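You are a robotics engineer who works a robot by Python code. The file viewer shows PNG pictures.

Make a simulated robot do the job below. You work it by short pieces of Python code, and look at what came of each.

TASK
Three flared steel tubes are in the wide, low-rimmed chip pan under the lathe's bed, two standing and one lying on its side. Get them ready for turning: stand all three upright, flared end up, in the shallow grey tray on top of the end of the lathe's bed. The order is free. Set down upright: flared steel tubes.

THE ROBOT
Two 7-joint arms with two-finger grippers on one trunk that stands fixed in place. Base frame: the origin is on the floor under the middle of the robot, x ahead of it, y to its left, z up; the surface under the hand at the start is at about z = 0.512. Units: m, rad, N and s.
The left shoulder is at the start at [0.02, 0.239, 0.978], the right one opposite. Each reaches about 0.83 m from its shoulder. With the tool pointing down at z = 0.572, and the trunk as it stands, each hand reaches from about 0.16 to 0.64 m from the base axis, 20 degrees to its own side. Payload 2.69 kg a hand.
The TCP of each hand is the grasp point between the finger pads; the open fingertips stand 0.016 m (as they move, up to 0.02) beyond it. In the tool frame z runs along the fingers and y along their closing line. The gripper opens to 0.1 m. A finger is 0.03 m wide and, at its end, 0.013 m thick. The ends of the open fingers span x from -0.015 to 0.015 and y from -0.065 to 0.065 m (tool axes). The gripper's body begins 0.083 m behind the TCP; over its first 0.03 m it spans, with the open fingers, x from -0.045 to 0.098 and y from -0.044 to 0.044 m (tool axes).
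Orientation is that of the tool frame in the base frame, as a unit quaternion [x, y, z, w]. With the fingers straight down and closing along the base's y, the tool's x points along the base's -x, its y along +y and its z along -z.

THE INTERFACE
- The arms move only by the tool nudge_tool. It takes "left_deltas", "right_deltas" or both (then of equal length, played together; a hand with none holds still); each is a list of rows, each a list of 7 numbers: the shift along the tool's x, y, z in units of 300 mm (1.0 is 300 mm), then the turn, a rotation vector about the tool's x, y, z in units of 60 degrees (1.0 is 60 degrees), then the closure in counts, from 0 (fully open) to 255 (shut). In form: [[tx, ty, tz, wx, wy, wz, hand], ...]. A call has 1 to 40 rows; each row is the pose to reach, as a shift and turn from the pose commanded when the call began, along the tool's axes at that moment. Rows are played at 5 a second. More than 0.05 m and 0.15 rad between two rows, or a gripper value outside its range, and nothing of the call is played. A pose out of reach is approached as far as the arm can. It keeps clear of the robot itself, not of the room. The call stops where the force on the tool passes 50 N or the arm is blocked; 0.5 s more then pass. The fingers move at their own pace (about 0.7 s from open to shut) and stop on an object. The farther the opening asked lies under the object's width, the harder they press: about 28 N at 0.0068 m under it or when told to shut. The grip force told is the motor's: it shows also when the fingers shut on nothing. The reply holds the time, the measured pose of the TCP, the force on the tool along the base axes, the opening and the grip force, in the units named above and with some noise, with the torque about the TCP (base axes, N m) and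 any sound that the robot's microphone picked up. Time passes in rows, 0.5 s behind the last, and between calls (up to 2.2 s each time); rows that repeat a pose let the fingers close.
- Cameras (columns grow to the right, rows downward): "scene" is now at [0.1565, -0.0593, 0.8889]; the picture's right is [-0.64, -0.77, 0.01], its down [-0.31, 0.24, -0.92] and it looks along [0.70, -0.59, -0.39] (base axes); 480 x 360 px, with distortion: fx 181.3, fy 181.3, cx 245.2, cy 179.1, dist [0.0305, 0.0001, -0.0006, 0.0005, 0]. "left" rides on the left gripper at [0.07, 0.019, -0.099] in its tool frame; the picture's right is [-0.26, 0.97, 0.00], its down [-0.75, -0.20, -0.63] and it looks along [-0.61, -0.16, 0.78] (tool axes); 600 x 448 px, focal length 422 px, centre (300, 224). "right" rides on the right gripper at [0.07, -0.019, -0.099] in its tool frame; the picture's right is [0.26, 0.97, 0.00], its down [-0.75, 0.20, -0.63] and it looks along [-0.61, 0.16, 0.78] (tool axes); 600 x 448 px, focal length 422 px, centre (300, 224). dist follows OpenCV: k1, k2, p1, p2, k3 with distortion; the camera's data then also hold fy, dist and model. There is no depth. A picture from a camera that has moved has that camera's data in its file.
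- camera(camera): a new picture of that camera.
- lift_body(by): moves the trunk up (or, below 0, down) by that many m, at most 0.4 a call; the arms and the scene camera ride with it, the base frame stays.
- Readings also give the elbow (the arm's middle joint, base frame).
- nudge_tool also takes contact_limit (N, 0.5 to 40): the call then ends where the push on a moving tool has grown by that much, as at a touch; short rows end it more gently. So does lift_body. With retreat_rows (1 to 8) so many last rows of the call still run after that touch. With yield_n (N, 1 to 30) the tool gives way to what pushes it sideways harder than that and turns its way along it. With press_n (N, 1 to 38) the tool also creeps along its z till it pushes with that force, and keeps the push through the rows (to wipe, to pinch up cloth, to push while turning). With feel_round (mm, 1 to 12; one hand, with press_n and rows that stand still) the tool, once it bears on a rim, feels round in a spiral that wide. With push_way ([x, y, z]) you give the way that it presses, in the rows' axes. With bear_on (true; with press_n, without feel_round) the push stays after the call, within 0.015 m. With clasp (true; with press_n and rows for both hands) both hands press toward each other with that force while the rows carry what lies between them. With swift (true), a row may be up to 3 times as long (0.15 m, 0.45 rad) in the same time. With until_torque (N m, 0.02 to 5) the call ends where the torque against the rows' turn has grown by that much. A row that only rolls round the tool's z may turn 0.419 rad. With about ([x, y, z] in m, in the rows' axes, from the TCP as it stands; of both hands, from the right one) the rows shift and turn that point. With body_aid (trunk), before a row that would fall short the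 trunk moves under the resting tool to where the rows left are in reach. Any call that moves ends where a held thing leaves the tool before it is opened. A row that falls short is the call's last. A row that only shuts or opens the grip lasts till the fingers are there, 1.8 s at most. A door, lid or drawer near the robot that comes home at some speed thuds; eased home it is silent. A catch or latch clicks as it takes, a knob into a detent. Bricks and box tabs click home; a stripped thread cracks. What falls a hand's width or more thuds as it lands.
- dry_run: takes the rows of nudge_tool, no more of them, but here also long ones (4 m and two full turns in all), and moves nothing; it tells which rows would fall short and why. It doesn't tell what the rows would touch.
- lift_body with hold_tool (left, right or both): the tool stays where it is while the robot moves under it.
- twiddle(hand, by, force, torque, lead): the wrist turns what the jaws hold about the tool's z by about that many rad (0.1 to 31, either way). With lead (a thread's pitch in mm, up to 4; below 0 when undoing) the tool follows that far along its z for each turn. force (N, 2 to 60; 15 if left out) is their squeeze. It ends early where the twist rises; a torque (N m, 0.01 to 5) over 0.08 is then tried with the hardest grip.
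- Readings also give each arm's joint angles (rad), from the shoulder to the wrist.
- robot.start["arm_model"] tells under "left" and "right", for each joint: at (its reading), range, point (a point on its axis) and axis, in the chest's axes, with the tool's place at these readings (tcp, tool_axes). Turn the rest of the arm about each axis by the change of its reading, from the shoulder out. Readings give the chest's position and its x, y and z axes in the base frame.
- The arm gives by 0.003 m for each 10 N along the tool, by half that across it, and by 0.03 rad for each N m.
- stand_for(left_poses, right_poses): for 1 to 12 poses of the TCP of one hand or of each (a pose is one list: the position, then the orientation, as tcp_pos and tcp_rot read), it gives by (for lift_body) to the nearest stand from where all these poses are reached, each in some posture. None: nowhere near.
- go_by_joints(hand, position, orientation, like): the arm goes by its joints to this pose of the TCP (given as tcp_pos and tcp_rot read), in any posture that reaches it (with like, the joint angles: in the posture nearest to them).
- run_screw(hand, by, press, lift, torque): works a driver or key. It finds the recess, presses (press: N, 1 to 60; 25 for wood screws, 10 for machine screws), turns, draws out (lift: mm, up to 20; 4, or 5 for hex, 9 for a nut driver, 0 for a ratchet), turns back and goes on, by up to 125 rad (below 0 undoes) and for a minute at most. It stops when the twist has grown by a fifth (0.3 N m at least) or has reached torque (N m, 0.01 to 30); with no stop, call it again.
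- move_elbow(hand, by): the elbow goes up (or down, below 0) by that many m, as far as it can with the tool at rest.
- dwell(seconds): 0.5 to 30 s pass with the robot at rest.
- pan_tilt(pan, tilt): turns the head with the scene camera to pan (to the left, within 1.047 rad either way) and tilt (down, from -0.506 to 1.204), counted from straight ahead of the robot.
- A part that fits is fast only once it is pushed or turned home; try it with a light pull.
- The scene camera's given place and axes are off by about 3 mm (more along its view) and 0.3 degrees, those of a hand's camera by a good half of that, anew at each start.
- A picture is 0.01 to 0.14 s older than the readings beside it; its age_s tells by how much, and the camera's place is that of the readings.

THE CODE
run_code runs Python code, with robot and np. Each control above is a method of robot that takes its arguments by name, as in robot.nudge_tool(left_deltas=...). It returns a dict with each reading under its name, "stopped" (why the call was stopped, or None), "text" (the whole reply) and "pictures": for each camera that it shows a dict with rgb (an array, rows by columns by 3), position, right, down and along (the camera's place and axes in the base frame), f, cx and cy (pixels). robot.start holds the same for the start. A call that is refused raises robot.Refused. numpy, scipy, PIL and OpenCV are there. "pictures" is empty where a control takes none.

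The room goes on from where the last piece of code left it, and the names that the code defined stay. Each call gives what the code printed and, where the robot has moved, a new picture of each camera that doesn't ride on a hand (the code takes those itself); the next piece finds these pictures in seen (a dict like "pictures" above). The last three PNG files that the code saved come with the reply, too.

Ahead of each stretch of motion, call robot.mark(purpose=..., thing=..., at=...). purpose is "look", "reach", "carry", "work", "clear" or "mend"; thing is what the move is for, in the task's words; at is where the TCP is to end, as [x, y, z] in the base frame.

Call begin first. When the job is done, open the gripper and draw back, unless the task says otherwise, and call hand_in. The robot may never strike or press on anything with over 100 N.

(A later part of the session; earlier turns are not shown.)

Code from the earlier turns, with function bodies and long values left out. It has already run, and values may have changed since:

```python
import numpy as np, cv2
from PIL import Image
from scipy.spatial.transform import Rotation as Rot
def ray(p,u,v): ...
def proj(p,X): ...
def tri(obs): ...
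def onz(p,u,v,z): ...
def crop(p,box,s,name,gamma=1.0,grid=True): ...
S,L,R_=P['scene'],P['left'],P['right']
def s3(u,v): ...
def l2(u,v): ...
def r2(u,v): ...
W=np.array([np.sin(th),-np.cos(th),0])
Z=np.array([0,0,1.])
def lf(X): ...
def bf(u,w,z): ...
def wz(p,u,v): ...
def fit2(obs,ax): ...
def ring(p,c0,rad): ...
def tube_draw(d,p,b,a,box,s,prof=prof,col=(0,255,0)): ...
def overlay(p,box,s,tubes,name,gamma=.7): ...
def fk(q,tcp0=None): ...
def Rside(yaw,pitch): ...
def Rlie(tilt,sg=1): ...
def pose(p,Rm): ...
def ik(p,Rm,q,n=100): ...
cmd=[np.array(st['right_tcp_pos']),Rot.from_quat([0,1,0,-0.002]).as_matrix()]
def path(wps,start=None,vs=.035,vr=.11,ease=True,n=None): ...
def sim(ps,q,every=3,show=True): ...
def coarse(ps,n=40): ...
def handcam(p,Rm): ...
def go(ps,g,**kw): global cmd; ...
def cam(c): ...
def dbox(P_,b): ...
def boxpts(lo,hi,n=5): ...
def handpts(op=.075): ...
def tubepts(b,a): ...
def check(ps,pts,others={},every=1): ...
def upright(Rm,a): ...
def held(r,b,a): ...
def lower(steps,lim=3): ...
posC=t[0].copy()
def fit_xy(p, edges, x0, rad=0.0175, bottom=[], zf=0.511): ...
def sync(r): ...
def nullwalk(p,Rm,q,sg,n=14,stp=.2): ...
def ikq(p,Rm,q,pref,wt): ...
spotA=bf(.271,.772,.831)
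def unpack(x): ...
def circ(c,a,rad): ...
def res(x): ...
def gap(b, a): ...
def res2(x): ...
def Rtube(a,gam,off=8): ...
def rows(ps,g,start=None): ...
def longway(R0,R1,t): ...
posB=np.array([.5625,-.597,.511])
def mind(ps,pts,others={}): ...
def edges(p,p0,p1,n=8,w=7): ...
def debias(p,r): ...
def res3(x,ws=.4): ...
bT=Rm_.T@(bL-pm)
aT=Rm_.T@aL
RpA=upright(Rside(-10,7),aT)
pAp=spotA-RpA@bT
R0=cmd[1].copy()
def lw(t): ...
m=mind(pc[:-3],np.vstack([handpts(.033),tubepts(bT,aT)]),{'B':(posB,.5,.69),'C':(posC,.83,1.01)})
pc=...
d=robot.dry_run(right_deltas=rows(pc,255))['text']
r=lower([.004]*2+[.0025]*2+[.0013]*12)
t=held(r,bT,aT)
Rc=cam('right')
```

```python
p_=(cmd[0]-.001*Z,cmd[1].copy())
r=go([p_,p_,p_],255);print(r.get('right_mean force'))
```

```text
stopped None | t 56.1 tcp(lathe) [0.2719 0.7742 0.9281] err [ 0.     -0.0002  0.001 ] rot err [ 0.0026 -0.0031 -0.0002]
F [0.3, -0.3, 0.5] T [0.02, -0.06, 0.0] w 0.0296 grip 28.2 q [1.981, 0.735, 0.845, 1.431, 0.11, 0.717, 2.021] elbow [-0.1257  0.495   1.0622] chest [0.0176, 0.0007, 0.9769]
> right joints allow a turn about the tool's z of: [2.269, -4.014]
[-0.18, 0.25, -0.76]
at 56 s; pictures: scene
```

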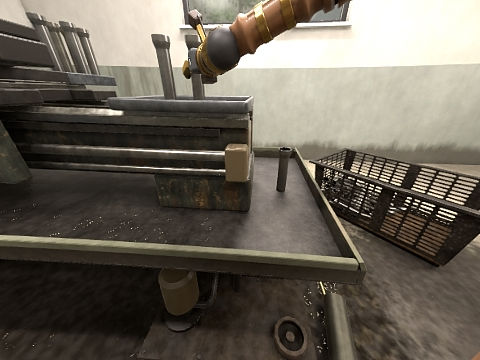

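```python
posA=held(r,bT,aT)[0];qn=np.array(r['right_joint angles'])
back=cmd[0]-.07*cmd[1][:,2]+.012*Z
pb=path([(back,cmd[1])],vs=.03,n=4)
spotB=bf(.178,.778,.832)
for yaw in(-20,-30):
    RB=Rside(yaw,8);pB=posB+.1*Z;preB=pB-.085*RB[:,2]
    pr=path([(bf(.06,.69,.935),Rside((yaw-10)/2,8)),(preB+.13*Z,RB),(preB,RB)],start=pb[-1],vs=.036)
    pin=path([(pB,RB)],start=(preB,RB),vs=.022)
    RpB=Rside(-20,8);pBp=spotB+.1*Z
    pc=path([(pB+.1*Z-.01*W,RB),(bf(-.005,.785,.965),RpB),(bf(.14,.775,.985),RpB),(pBp+.016*Z,RpB)],start=(pB,RB),vs=.032)
    bB=RB.T@(-.1*Z);aB=RB.T@Z
    oth={'A':(posA,.83,1.01),'C':(posC,.83,1.01)}
    print('---',yaw,len(pr),len(pc));print(mind(pb,handpts(.065),oth));print(mind(pr,handpts(.075),{**oth,'B':(posB,.5,.69)}));print(mind(pin,handpts(.075)))
    print(mind(pc[2:-3],np.vstack([handpts(.033),tubepts(bB,aB)]),oth),mind([(pBp,RpB)],handpts(.065),oth))
    sim(pb+pr+pin+pc,qn,4)
    print(robot.dry_run(right_deltas=rows(coarse(pb,2)+coarse(pr,17)+coarse(pin,4)+coarse(pc,17),90))['text'][:300])
```

```text
--- -20 18 21
{'bed': 0.068, 'foot': 0.246, 'rimF': 0.363, 'rimR': 0.414, 'floor': 0.385, 'carriage': 0.303, 'trF': 0.041, 'trR': 0.053, 'block': 0.155, 'left': 0.146, 'A': 0.008, 'C': 0.026}
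{'bed': 0.061, 'foot': 0.093, 'rimF': 0.071, 'rimR': 0.025, 'floor': 0.079, 'carriage': 0.341, 'trF': 0.056, 'trR': 0.048, 'block': 0.115, 'left': 0.148, 'A': 0.042, 'C': 0.085, 'B': 0.051}
{'bed': 0.064, 'foot': 0.057, 'rimF': 0.074, 'rimR': 0.023, 'floor': 0.067, 'carriage': 0.582, 'trF': 0.164, 'trR': 0.151, 'block': 0.119, 'left': 0.505}
{'bed': 0.054, 'foot': 0.078, 'rimF': 0.152, 'rimR': 0.072, 'floor': 0.052, 'carriage': 0.434, 'trF': 0.094, 'trR': 0.027, 'block': 0.119, 'left': 0.193, 'A': 0.062, 'C': 0.155} {'bed': 0.071, 'foot': 0.249, 'rimF': 0.368, 'rimR': 0.393, 'floor': 0.388, 'carriage': 0.39, 'trF': 0.045, 'trR': 0.044, 'block': 0.154, 'left': 0.192, 'A': 0.017, 'C': 0.11}
0 [0.27 0.76 0.93] q [2.   0.76 0.84 1.49 0.11 0.75 2.01] el [-0.12  0.51  1.06] wr [0.15 0.6  0.96] 
4 [0.22 0.72 0.95] q [2.15 0.9  0.8  1.81 0.14 0.9  1.94] el [-0.17  0.5   1.08] wr [0.11 0.55 0.97] 
8 [0.1  0.69 0.94] q [2.36 1.31 0.67 2.15 0.09 0.97 1.74] el [-0.29  0.48  1.03] wr [-0.    0.52  0.97] 
12 [-0.01  0.72  0.88] q [ 2.42  1.77  0.59  2.13 -0.06  0.75  1.5 ] el [-0.37  0.41  0.93] wr [-0.1   0.54  0.9 ] 
16 [-0.05  0.74  0.75] q [ 2.67  1.95  0.13  1.87 -0.57  0.58  1.81] el [-0.37  0.39  0.86] wr [-0.14  0.56  0.78] 
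20 [-0.05  0.74  0.63] q [ 2.91  2.33  0.    1.55 -1.09  0.35  1.97] el [-0.32  0.34  0.76] wr [-0.14  0.56  0.66] 
24 [-0.04  0.77  0.62] q [ 2.94  2.19 -0.14  1.52 -1.1   0.42  2.15] el [-0.33  0.37  0.79] wr [-0.15  0.57  0.66] ERR 0.031
28 [-0.02  0.82  0.61] q [ 2.94  2.19 -0.08  1.5  -1.05  0.33  2.09] el [-0.33  0.37  0.79] wr [-0.16  0.59  0.68] ERR 0.077
32 [-0.02  0.81  0.69] q [ 2.94  2.19  0.08  1.64 -0.46  0.33  1.46] el [-0.33  0.38  0.79] wr [-0.14  0.6   0.74] ERR 0.048
36 [-0.02  0.8   0.82] q [ 2.94  1.69 -0.08  1.78 -0.38  0.57  1.89] el [-0.35  0.44  0.93] wr [-0.12  0.61  0.85] ERR 0.020
40 [-0.01  0.79  0.94] q [2.8  1.6  0.35 1.88 0.2  0.66 1.39] el [-0.35  0.44  0.97] wr [-0.1   0.61  0.97] 
44 [0.09 0.78 0.98] q [2.55 1.13 0.45 1.85 0.22 0.8  1.83] el [-0.26  0.48  1.09] wr [-0.    0.59  1.01] 
48 [0.18 0.78 0.95] q [2.26 0.86 0.59 1.68 0.21 0.87 2.04] el [-0.17  0.5   1.1 ] wr [0.09 0.59 0.98] 
49 [0.18 0.78 0.95] q [2.25 0.85 0.59 1.67 0.21 0.88 2.05] el [-0.17  0.5   1.1 ] wr [0.09 0.59 0.98] 
every row is in reach
--- -30 18 21
{'bed': 0.068, 'foot': 0.246, 'rimF': 0.363, 'rimR': 0.414, 'floor': 0.385, 'carriage': 0.303, 'trF': 0.041, 'trR': 0.053, 'block': 0.155, 'left': 0.146, 'A': 0.008, 'C': 0.026}
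{'bed': 0.054, 'foot': 0.079, 'rimF': 0.062, 'rimR': 0.032, 'floor': 0.079, 'carriage': 0.341, 'trF': 0.054, 'trR': 0.043, 'block': 0.103, 'left': 0.148, 'A': 0.042, 'C': 0.085, 'B': 0.051}
{'bed': 0.064, 'foot': 0.057, 'rimF': 0.064, 'rimR': 0.032, 'floor': 0.067, 'carriage': 0.582, 'trF': 0.148, 'trR': 0.141, 'block': 0.104, 'left': 0.485}
{'bed': 0.054, 'foot': 0.078, 'rimF': 0.145, 'rimR': 0.078, 'floor': 0.052, 'carriage': 0.434, 'trF': 0.094, 'trR': 0.027, 'block': 0.105, 'left': 0.193, 'A': 0.062, 'C': 0.155} {'bed': 0.071, 'foot': 0.249, 'rimF': 0.368, 'rimR': 0.393, 'floor': 0.388, 'carriage': 0.39, 'trF': 0.045, 'trR': 0.044, 'block': 0.154, 'left': 0.192, 'A': 0.017, 'C': 0.11}
0 [0.27 0.76 0.93] q [2.   0.76 0.84 1.49 0.11 0.75 2.01] el [-0.12  0.51  1.06] wr [0.15 0.6  0.96] 
4 [0.22 0.72 0.95] q [2.14 0.9  0.8  1.81 0.14 0.91 1.94] el [-0.17  0.5   1.08] wr [0.11 0.55 0.97] 
8 [0.11 0.69 0.94] q [2.34 1.26 0.68 2.15 0.11 1.05 1.78] el [-0.28  0.48  1.04] wr [0.01 0.51 0.97] 
12 [-0.    0.72  0.87] q [ 2.35  1.61  0.57  2.16 -0.11  0.99  1.7 ] el [-0.35  0.44  0.96] wr [-0.07  0.53  0.9 ] 
16 [-0.04  0.74  0.74] q [ 2.02  1.32  0.34  1.92 -0.43  1.18  2.38] el [-0.29  0.48  0.99] wr [-0.1   0.54  0.77] 
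20 [-0.04  0.74  0.63] q [ 1.5   1.01  0.45  1.6  -0.42  1.33  2.76] el [-0.2   0.51  0.94] wr [-0.1   0.54  0.66] 
24 [-0.03  0.77  0.62] q [ 1.44  0.95  0.48  1.43 -0.39  1.24  2.82] el [-0.18  0.51  0.92] wr [-0.09  0.58  0.65] 
28 [-0.02  0.82  0.61] q [ 1.37  0.86  0.52  1.17 -0.36  1.08  2.9 ] el [-0.15  0.51  0.9 ] wr [-0.07  0.62  0.64] 
32 [-0.02  0.81  0.69] q [ 1.7   1.03  0.44  1.49 -0.37  1.07  2.69] el [-0.2   0.51  0.97] wr [-0.07  0.62  0.72] 
36 [-0.02  0.8   0.82] q [ 2.27  1.29  0.3   1.77 -0.31  0.88  2.28] el [-0.29  0.48  1.02] wr [-0.08  0.61  0.84] 
40 [-0.01  0.79  0.94] q [2.85 1.56 0.27 1.89 0.16 0.71 1.47] el [-0.35  0.45  0.98] wr [-0.09  0.61  0.97] 
44 [0.09 0.78 0.98] q [2.57 1.11 0.41 1.85 0.22 0.8  1.86] el [-0.26  0.47  1.09] wr [-0.    0.59  1.01] 
48 [0.18 0.78 0.95] q [2.27 0.84 0.56 1.68 0.21 0.87 2.06] el [-0.17  0.49  1.1 ] wr [0.09 0.59 0.98] 
49 [0.18 0.78 0.95] q [2.26 0.84 0.57 1.67 0.21 0.87 2.07] el [-0.16  0.5   1.1 ] wr [0.09 0.59 0.98] 
every row is in reach
at 56 s; pictures: scene
```

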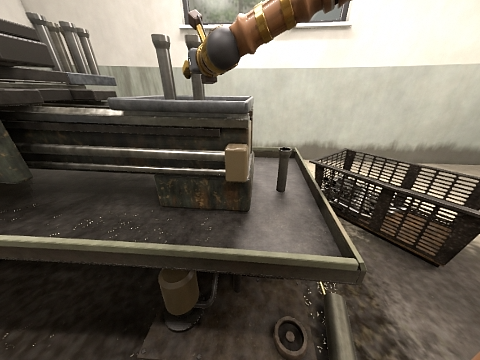

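```python
robot.mark(purpose='clear',thing='flared steel tube standing in the tray',at=list(map(float,back)))
here=(cmd[0].copy(),cmd[1].copy())
r=go([here,here]+pb,[150,85]+[85]*len(pb))
sync(r)
RB=Rside(-29,8);pB=posB+.1*Z;preB=pB-.085*RB[:,2]
pr=path([(bf(.07,.725,.935),Rside(-22,8)),(bf(-.03,.75,.80),RB),(preB,RB)],vs=.035)
pin=path([(pB,RB)],start=(preB,RB),vs=.022)
oth={'A':(posA,.83,1.01),'C':(posC,.83,1.01)}
m=mind(pr,handpts(.075),{**oth,'B':(posB,.5,.69)});print(m)
sim(pr+pin,np.array(r['right_joint angles']),4)
d=robot.dry_run(right_deltas=rows(pr+pin,70))['text'];print(d)
if d.startswith('every') and min(m.values())>.02:
    robot.mark(purpose='reach',thing='far standing flared steel tube',at=list(map(float,pB)))
    r=go(pr,np.linspace(85,64,len(pr)))
    Rc=cam('right');Rb=debias(Rc,r);overlay(Rb,(0,0,600,448),2,[(posB,Z)],'b.png',.7)
```

```text
stopped None | t 58.6 tcp(lathe) [0.2292 0.7186 0.9486] err [-0.0011 -0.003   0.0006] rot err [ 0.0041 -0.0032  0.0011]
F [-0.2, 0.3, -0.7] T [0.02, 0.01, -0.01] w 0.0667 grip 0.1 q [2.131, 0.885, 0.812, 1.775, 0.14, 0.888, 1.944] elbow [-0.1812  0.4946  1.0762] chest [0.0175, 0.0007, 0.9768]
> right joints allow a turn about the tool's z of: [2.094, -3.665]
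{'bed': 0.052, 'foot': 0.08, 'rimF': 0.063, 'rimR': 0.031, 'floor': 0.079, 'carriage': 0.343, 'trF': 0.054, 'trR': 0.04, 'block': 0.101, 'left': 0.151, 'A': 0.039, 'C': 0.085, 'B': 0.049}
0 [0.22 0.72 0.95] q [2.14 0.91 0.8  1.8  0.14 0.9  1.94] el [-0.17  0.5   1.07] wr [0.11 0.55 0.97] 
4 [0.1  0.72 0.94] q [2.3  1.23 0.7  2.04 0.11 1.01 1.8 ] el [-0.27  0.49  1.04] wr [0.01 0.54 0.97] 
8 [-0.    0.74  0.87] q [ 2.29  1.53  0.59  2.05 -0.12  0.96  1.79] el [-0.34  0.45  0.98] wr [-0.07  0.55  0.9 ] 
12 [-0.04  0.74  0.74] q [ 1.94  1.33  0.43  1.89 -0.45  1.14  2.37] el [-0.29  0.48  0.98] wr [-0.09  0.55  0.77] 
16 [-0.04  0.74  0.63] q [ 1.48  1.04  0.49  1.6  -0.47  1.31  2.75] el [-0.21  0.51  0.93] wr [-0.1   0.54  0.66] 
20 [-0.03  0.77  0.62] q [ 1.42  0.97  0.52  1.43 -0.44  1.22  2.81] el [-0.19  0.51  0.92] wr [-0.09  0.58  0.65] 
24 [-0.02  0.82  0.61] q [ 1.35  0.88  0.55  1.17 -0.41  1.06  2.9 ] el [-0.16  0.51  0.9 ] wr [-0.08  0.63  0.64] 
every row is in reach
stopped None | t 62.9 tcp(lathe) [-0.0417  0.7385  0.6209] err [-0.0001  0.0011 -0.0019] rot err [ 0.0041 -0.0033  0.0014]
F [-0.1, -1.2, 0.1] T [-0.02, -0.02, 0.0] w 0.0743 grip 0.1 q [1.422, 1.049, 0.553, 1.574, -0.487, 1.302, 2.742] elbow [-0.2229  0.4993  0.9252] chest [0.0174, 0.0006, 0.9769]
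> right joints allow a turn about the tool's z of: [0.349, -6.283]
at 63 s; pictures: scene, b.png
```

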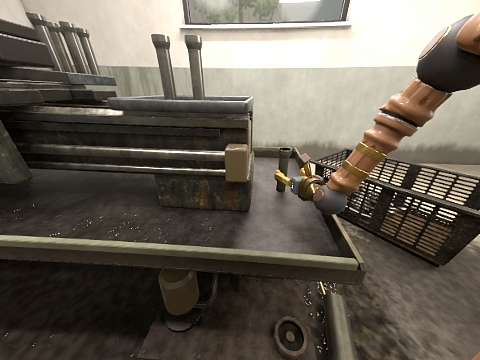

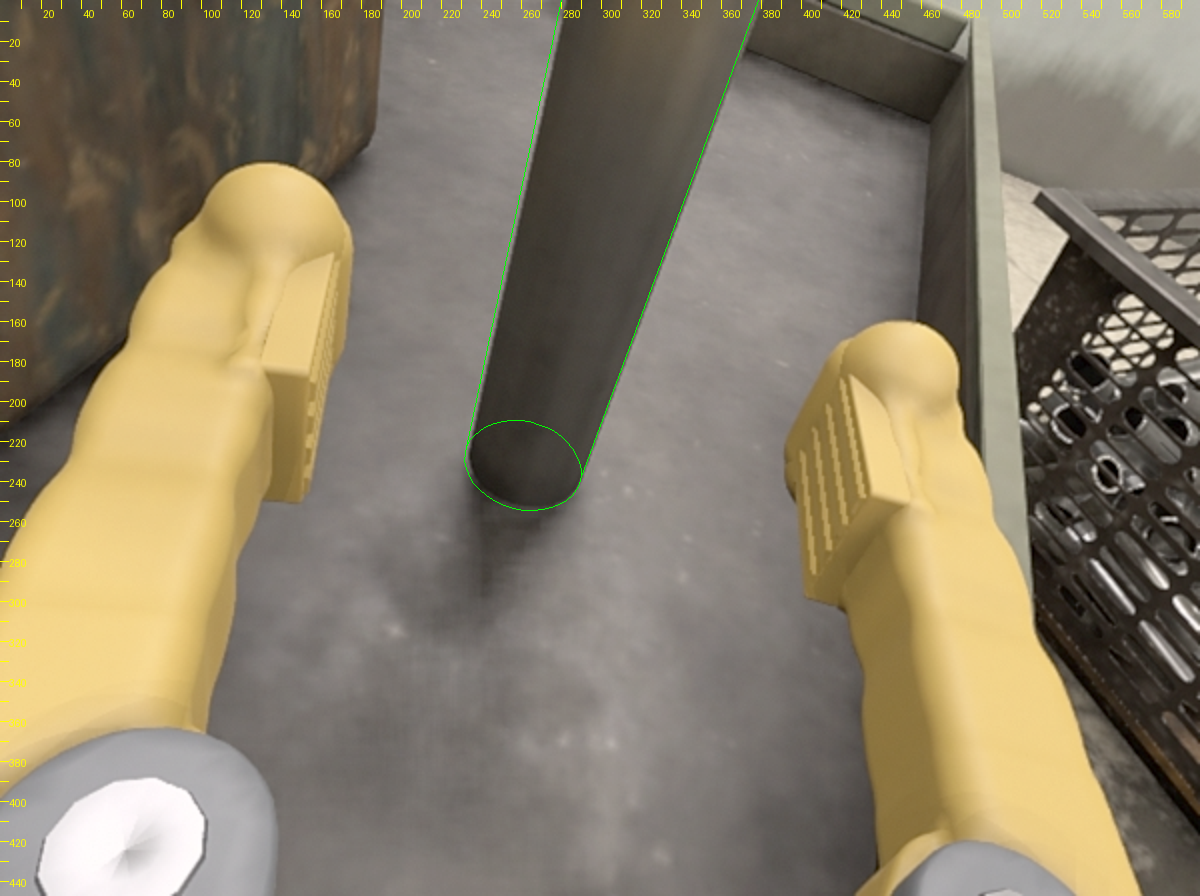

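```python
sync(r)
eL=edges(Rc,(279,10),(236,215));eR=edges(Rc,(370,25),(294,222),w=4)
xb,e=fit_xy(Rb,[tuple(x) for x in np.vstack([eL,eR])],posB[:2],bottom=[(262,253),(245,250),(280,250)]);print(xb,e,RB.T@np.r_[xb-posB[:2],0])
posB=np.r_[xb,.511];pB=posB+.1*Z
pin=path([(pB,RB)],vs=.022)
ps=pin+[pin[-1]]*2;g=[64]*(len(pin)-2)+[85,110,150,255]
d=robot.dry_run(right_deltas=rows(ps,g))['text'];print(d)
if d.startswith('every') and np.linalg.norm(xb-[.5625,-.597])<.006:
    r=go(ps,g)
    Rg0=cam('right');overlay(debias(Rg0,r),(0,0,600,448),2,[(posB,Z)],'b.png',.7)
```

```text
[ 0.5621 -0.5974] [ 0.0001  0.0001  0.      0.      0.0001  0.0001  0.0001  0.      0.0006
  0.0003  0.0003  0.0002  0.0002  0.0002  0.0001  0.0001 -0.0009  0.0013
 -0.0009] [-0.      0.0006 -0.0002]
every row is in reach
stopped None | t 66.3 tcp(lathe) [-0.0175  0.8196  0.6115] err [0.0009 0.0015 0.0005] rot err [-0.0028 -0.0015  0.0005]
F [-0.8, 0.0, 0.0] T [-0.02, 0.02, 0.01] w 0.0301 grip 27.3 q [1.335, 0.894, 0.609, 1.171, -0.424, 1.054, 2.859] elbow [-0.178   0.5011  0.9022] chest [0.0175, 0.0006, 0.9768]
> right joints allow a turn about the tool's z of: [0.175, -6.283]
at 66 s; pictures: scene, b.png
```

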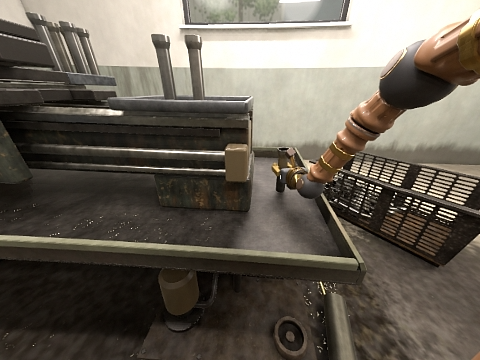

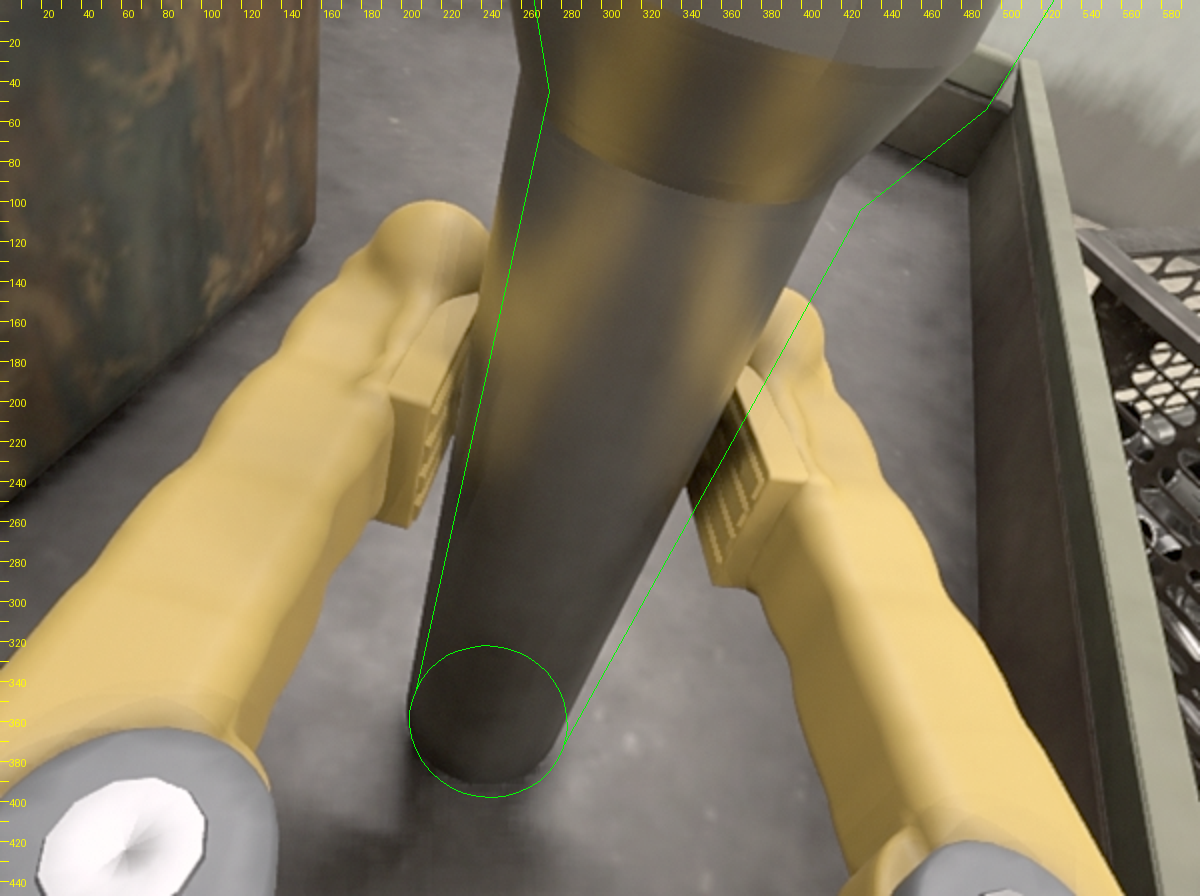

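```python
sync(r)
pm=cmd[0].copy();Rm_=Rot.from_quat(r['right_tcp_rot']).as_matrix()
bB=Rm_.T@(np.r_[pm[:2],.511]-pm);aB=Rm_.T@Z
RpB=upright(Rside(-20,8),aB);pBp=spotB-RpB@bB
robot.mark(purpose='carry',thing='far standing flared steel tube',at=list(map(float,pBp)))
pl=path([(pm+.03*Z,cmd[1])],vs=.018)
assert robot.dry_run(right_deltas=rows(pl,255))['text'].startswith('every')
w0=r['right_gripper_width']
r=go(pl,255);Rg1=cam('right')
Image.fromarray(np.hstack([Rg0['rgb'],Rg1['rgb']])).resize((1600,597)).save('c.png')
dif=np.abs(Rg0['rgb'][10:200,270:370].astype(float)-Rg1['rgb'][10:200,270:370]).mean();print('dif',dif)
sync(r)
pc=path([(bf(-.01,.81,.80),cmd[1]),(bf(.015,.795,.962),RpB),(bf(.135,.78,.985),RpB),(pBp+.015*Z,RpB)],vs=.03)
m=mind(pc[:-3],np.vstack([handpts(.033),tubepts(bB,aB)]),oth);print(len(pc),m,mind([(pBp,RpB)],handpts(.067),oth))
d=robot.dry_run(right_deltas=rows(pc,255))['text'];print(d)
if d.startswith('every') and min(m.values())>.02 and abs(r['right_gripper_width']-w0)<.0006 and dif<6:
    r=go(pc,255)
    Rc=cam('right');Sc=cam('scene')
    t=held(r,bB,aB);print(lf(t[0]),t[1])
    overlay(debias(Rc,r),(0,0,600,448),2,[t,(posA,Z)],'b.png',1)
    overlay(Sc,(100,10,280,130),6,[t,(posC,Z),(posA,Z)],'a.png',.8)
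```

```text
stopped None | t 67.7 tcp(lathe) [-0.0178  0.8193  0.6423] err [-0.0004  0.      0.0008] rot err [-0.0016 -0.0016 -0.0057]
F [0.8, 0.2, -3.3] T [-0.02, 0.0, 0.0] w 0.0301 grip 28.0 q [1.447, 0.965, 0.592, 1.288, -0.433, 1.049, 2.787] elbow [-0.194   0.5018  0.9308] chest [0.0177, 0.0004, 0.9768]
> right joints allow a turn about the tool's z of: [0.349, -6.283]
dif 4.557122807017544
20 {'bed': 0.052, 'foot': 0.076, 'rimF': 0.141, 'rimR': 0.066, 'floor': 0.038, 'carriage': 0.433, 'trF': 0.093, 'trR': 0.026, 'block': 0.1, 'left': 0.196, 'A': 0.062, 'C': 0.154} {'bed': 0.071, 'foot': 0.249, 'rimF': 0.367, 'rimR': 0.393, 'floor': 0.388, 'carriage': 0.389, 'trF': 0.045, 'trR': 0.044, 'block': 0.154, 'left': 0.191, 'A': 0.016, 'C': 0.109}
every row is in reach
stopped None | t 72.9 tcp(lathe) [0.1782 0.7765 0.9482] err [-0.0009  0.0013  0.0007] rot err [0.0026 0.0031 0.0002]
F [0.6, 1.1, -3.6] T [0.0, 0.01, -0.02] w 0.0301 grip 27.9 q [2.231, 0.864, 0.627, 1.665, 0.213, 0.876, 2.016] elbow [-0.1839  0.4835  1.092 ] chest [0.0178, 0.0001, 0.9763]
> right joints allow a turn about the tool's z of: [2.094, -4.014]
[0.1782 0.7761 0.8477] [ 0.0031 -0.0026  1.    ]
at 73 s; pictures: scene, c.png, b.png, a.png
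```

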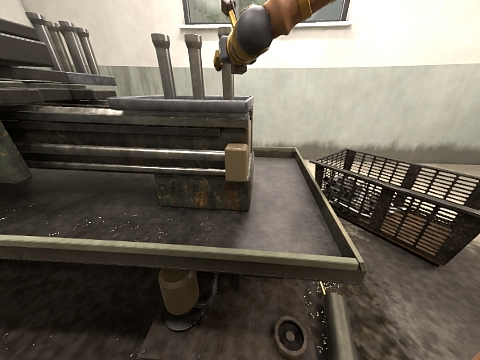

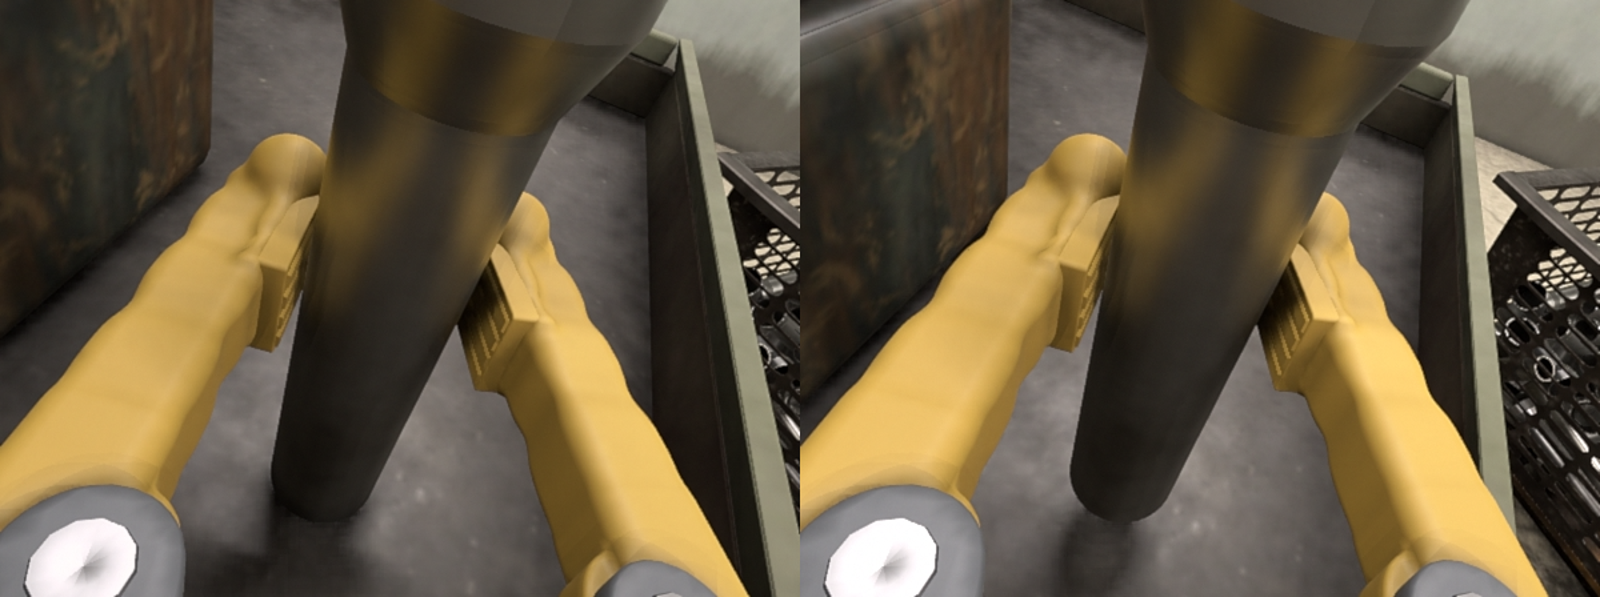

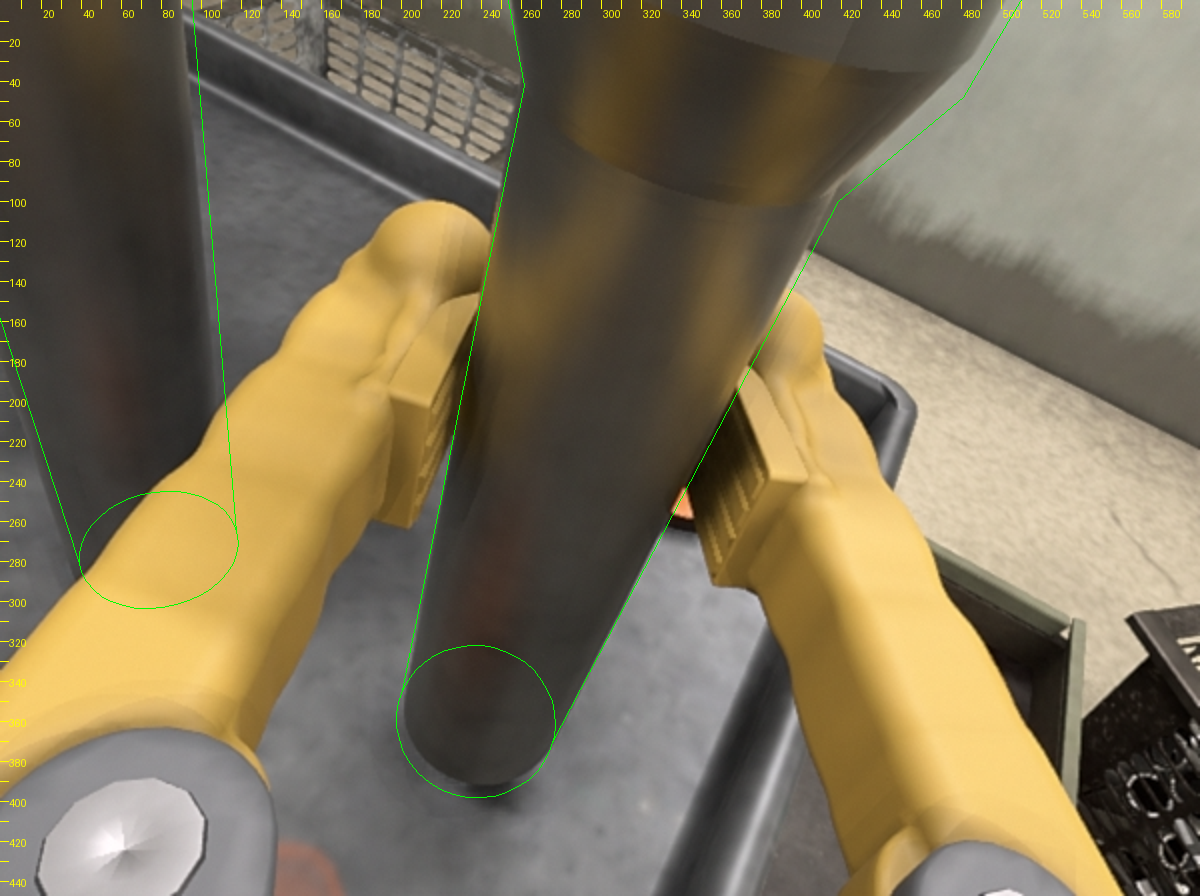

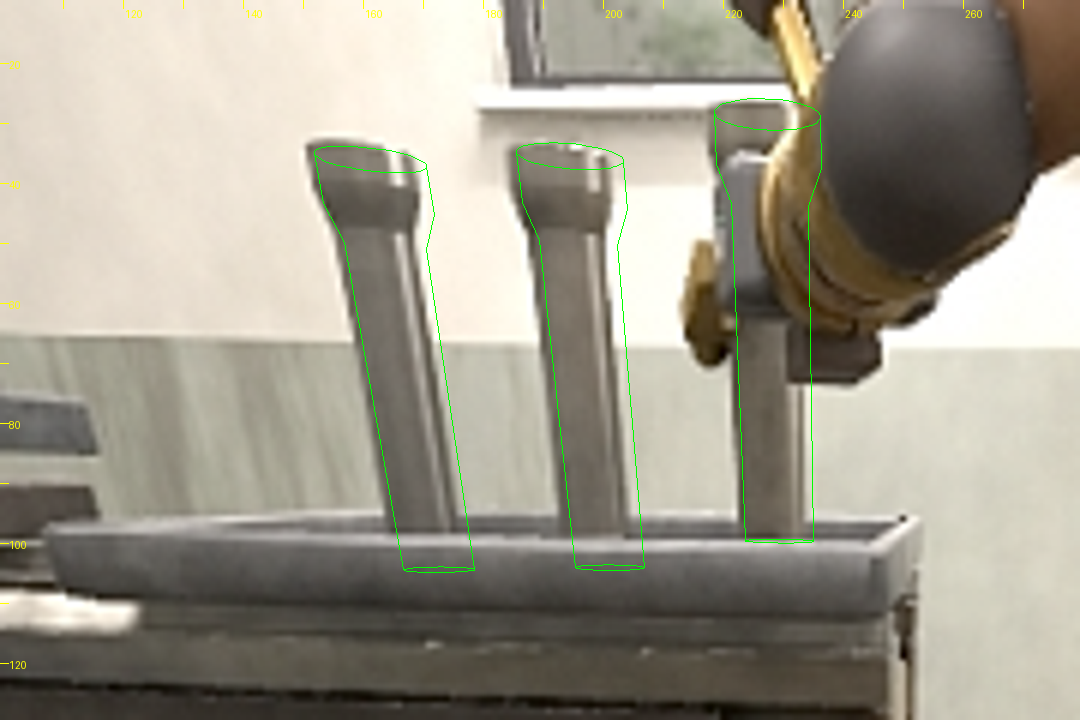

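```python
r=lower([.004]*2+[.0025]*2+[.0013]*12,lim=3.5)
t=held(r,bB,aB);print(lf(t[0]),t[1])
```

```text
stopped stopped in row 8 (right hand): the force on the tool changed by as much as was asked; the commanded pose now lies on the row's line, as far along as the tool got | t 75.1 tcp(lathe) [0.1782 0.7767 0.931 ] err [-0.0008  0.0011  0.0121] rot err [ 0.0014  0.0048 -0.0014]
F [-0.9, -0.9, -2.3] T [-0.01, -0.01, 0.02] w 0.0301 grip 28.3 q [2.19, 0.866, 0.634, 1.667, 0.173, 0.894, 2.047] elbow [-0.1809  0.488   1.0861] chest [0.0177, 0.0002, 0.9763]
> right joints allow a turn about the tool's z of: [2.094, -4.014]
> stopped in row 8 (right hand): the force on the tool changed by as much as was asked; the commanded pose now lies on the row's line, as far along as the tool got
[0.1779 0.7762 0.8305] [ 0.0048 -0.0014  1.    ]
at 75 s; pictures: scene
```

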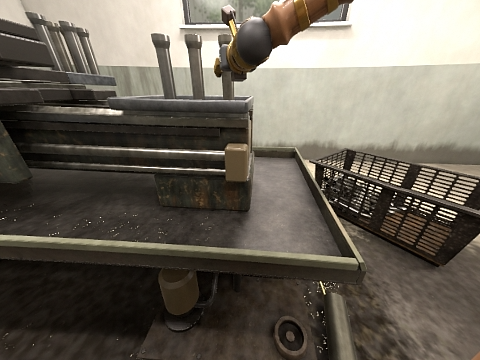

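```python
posB2=t[0].copy()
seat=(cmd[0]-.0008*Z,cmd[1].copy())
b1=cmd[0]-.07*cmd[1][:,2]+.008*Z;b2_=cmd[0]-.145*cmd[1][:,2]+.03*Z
pb=path([(b1,cmd[1]),(b2_,cmd[1])],start=seat,vs=.028)
g=[255,255,150,85]+[85 if np.linalg.norm(p-cmd[0])<.09 else 0 for p,_ in pb]
ps=[seat]*4+pb
print(g,mind(pb,handpts(.067),oth),mind(pb[-3:],handpts(.1),{**oth,'B':(posB2,.83,1.01)}))
d=robot.dry_run(right_deltas=rows(ps,g))['text'];print(d)
if d.startswith('every'):
    robot.mark(purpose='clear',thing='flared steel tubes standing in the tray',at=list(map(float,b2_)))
    r=go(ps,g)
    Rc=cam('right');Sc=cam('scene');Lc=cam('left')
    tt=[(posC,Z),(posA,Z),(posB2,Z)]
    overlay(debias(Rc,r),(0,0,600,448),2,tt,'b.png',1)
    overlay(Sc,(100,10,280,130),6,tt,'a.png',.8)
    Image.fromarray(np.hstack([L['rgb'],Lc['rgb']])).resize((1600,597)).save('c.png')
```

```text
[255, 255, 150, 85, 85, 85, 85, 85, 0, 0, 0, 0, 0] {'bed': 0.07, 'foot': 0.248, 'rimF': 0.366, 'rimR': 0.392, 'floor': 0.387, 'carriage': 0.391, 'trF': 0.044, 'trR': 0.044, 'block': 0.153, 'left': 0.148, 'A': 0.019, 'C': 0.111} {'bed': 0.123, 'foot': 0.3, 'rimF': 0.39, 'rimR': 0.413, 'floor': 0.43, 'carriage': 0.429, 'trF': 0.101, 'trR': 0.104, 'block': 0.2, 'left': 0.148, 'A': 0.125, 'C': 0.186, 'B': 0.096}
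every row is in reach
stopped None | t 78.4 tcp(lathe) [0.1178 0.6485 0.9828] err [ 0.0018 -0.0004  0.0013] rot err [0.0006 0.0012 0.0058]
F [-0.2, -0.9, -0.3] T [-0.01, 0.0, 0.0] w 0.0995 grip 0.0 q [2.553, 1.1, 0.571, 2.251, 0.298, 1.223, 1.841] elbow [-0.2692  0.4623  1.0963] chest [0.0175, 0.0003, 0.9763]
> right joints allow a turn about the tool's z of: [1.396, -3.84]
at 78 s; pictures: scene, b.png, a.png, c.png
```

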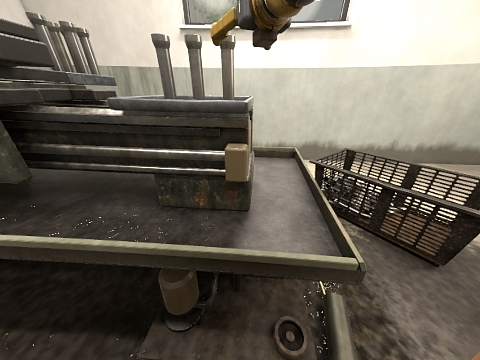

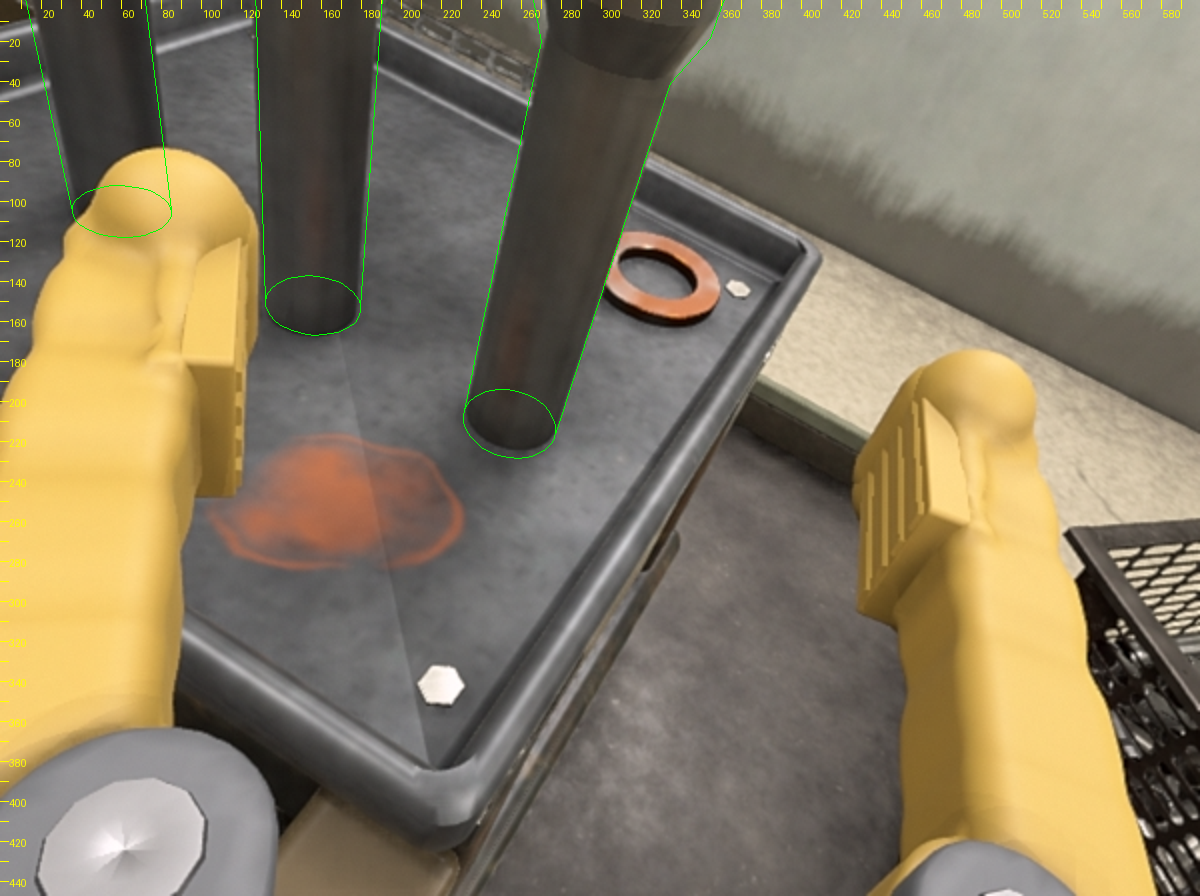

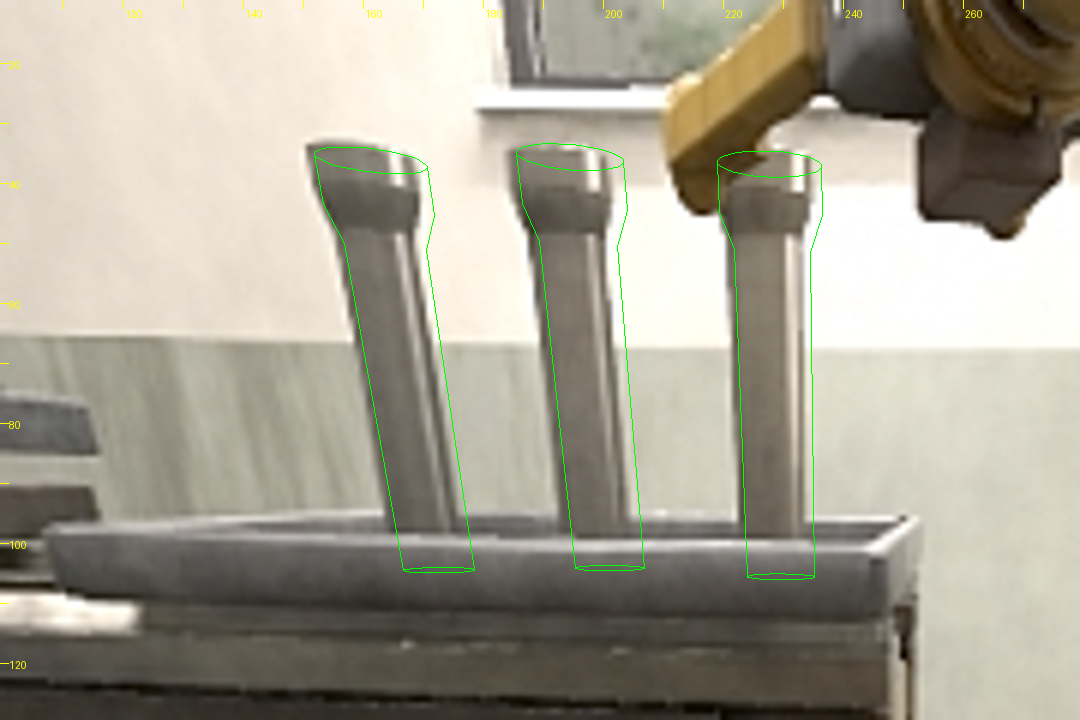

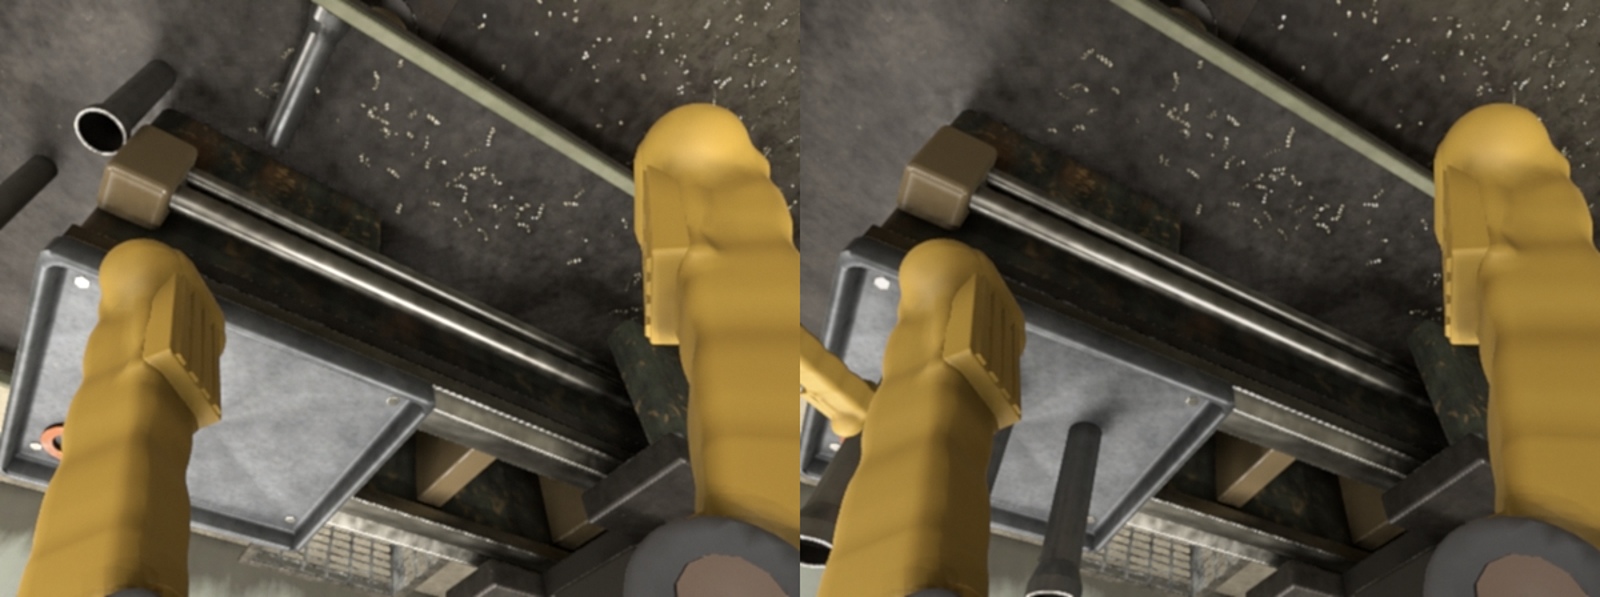

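Request:
hand_in()

```text
Handed in.
```

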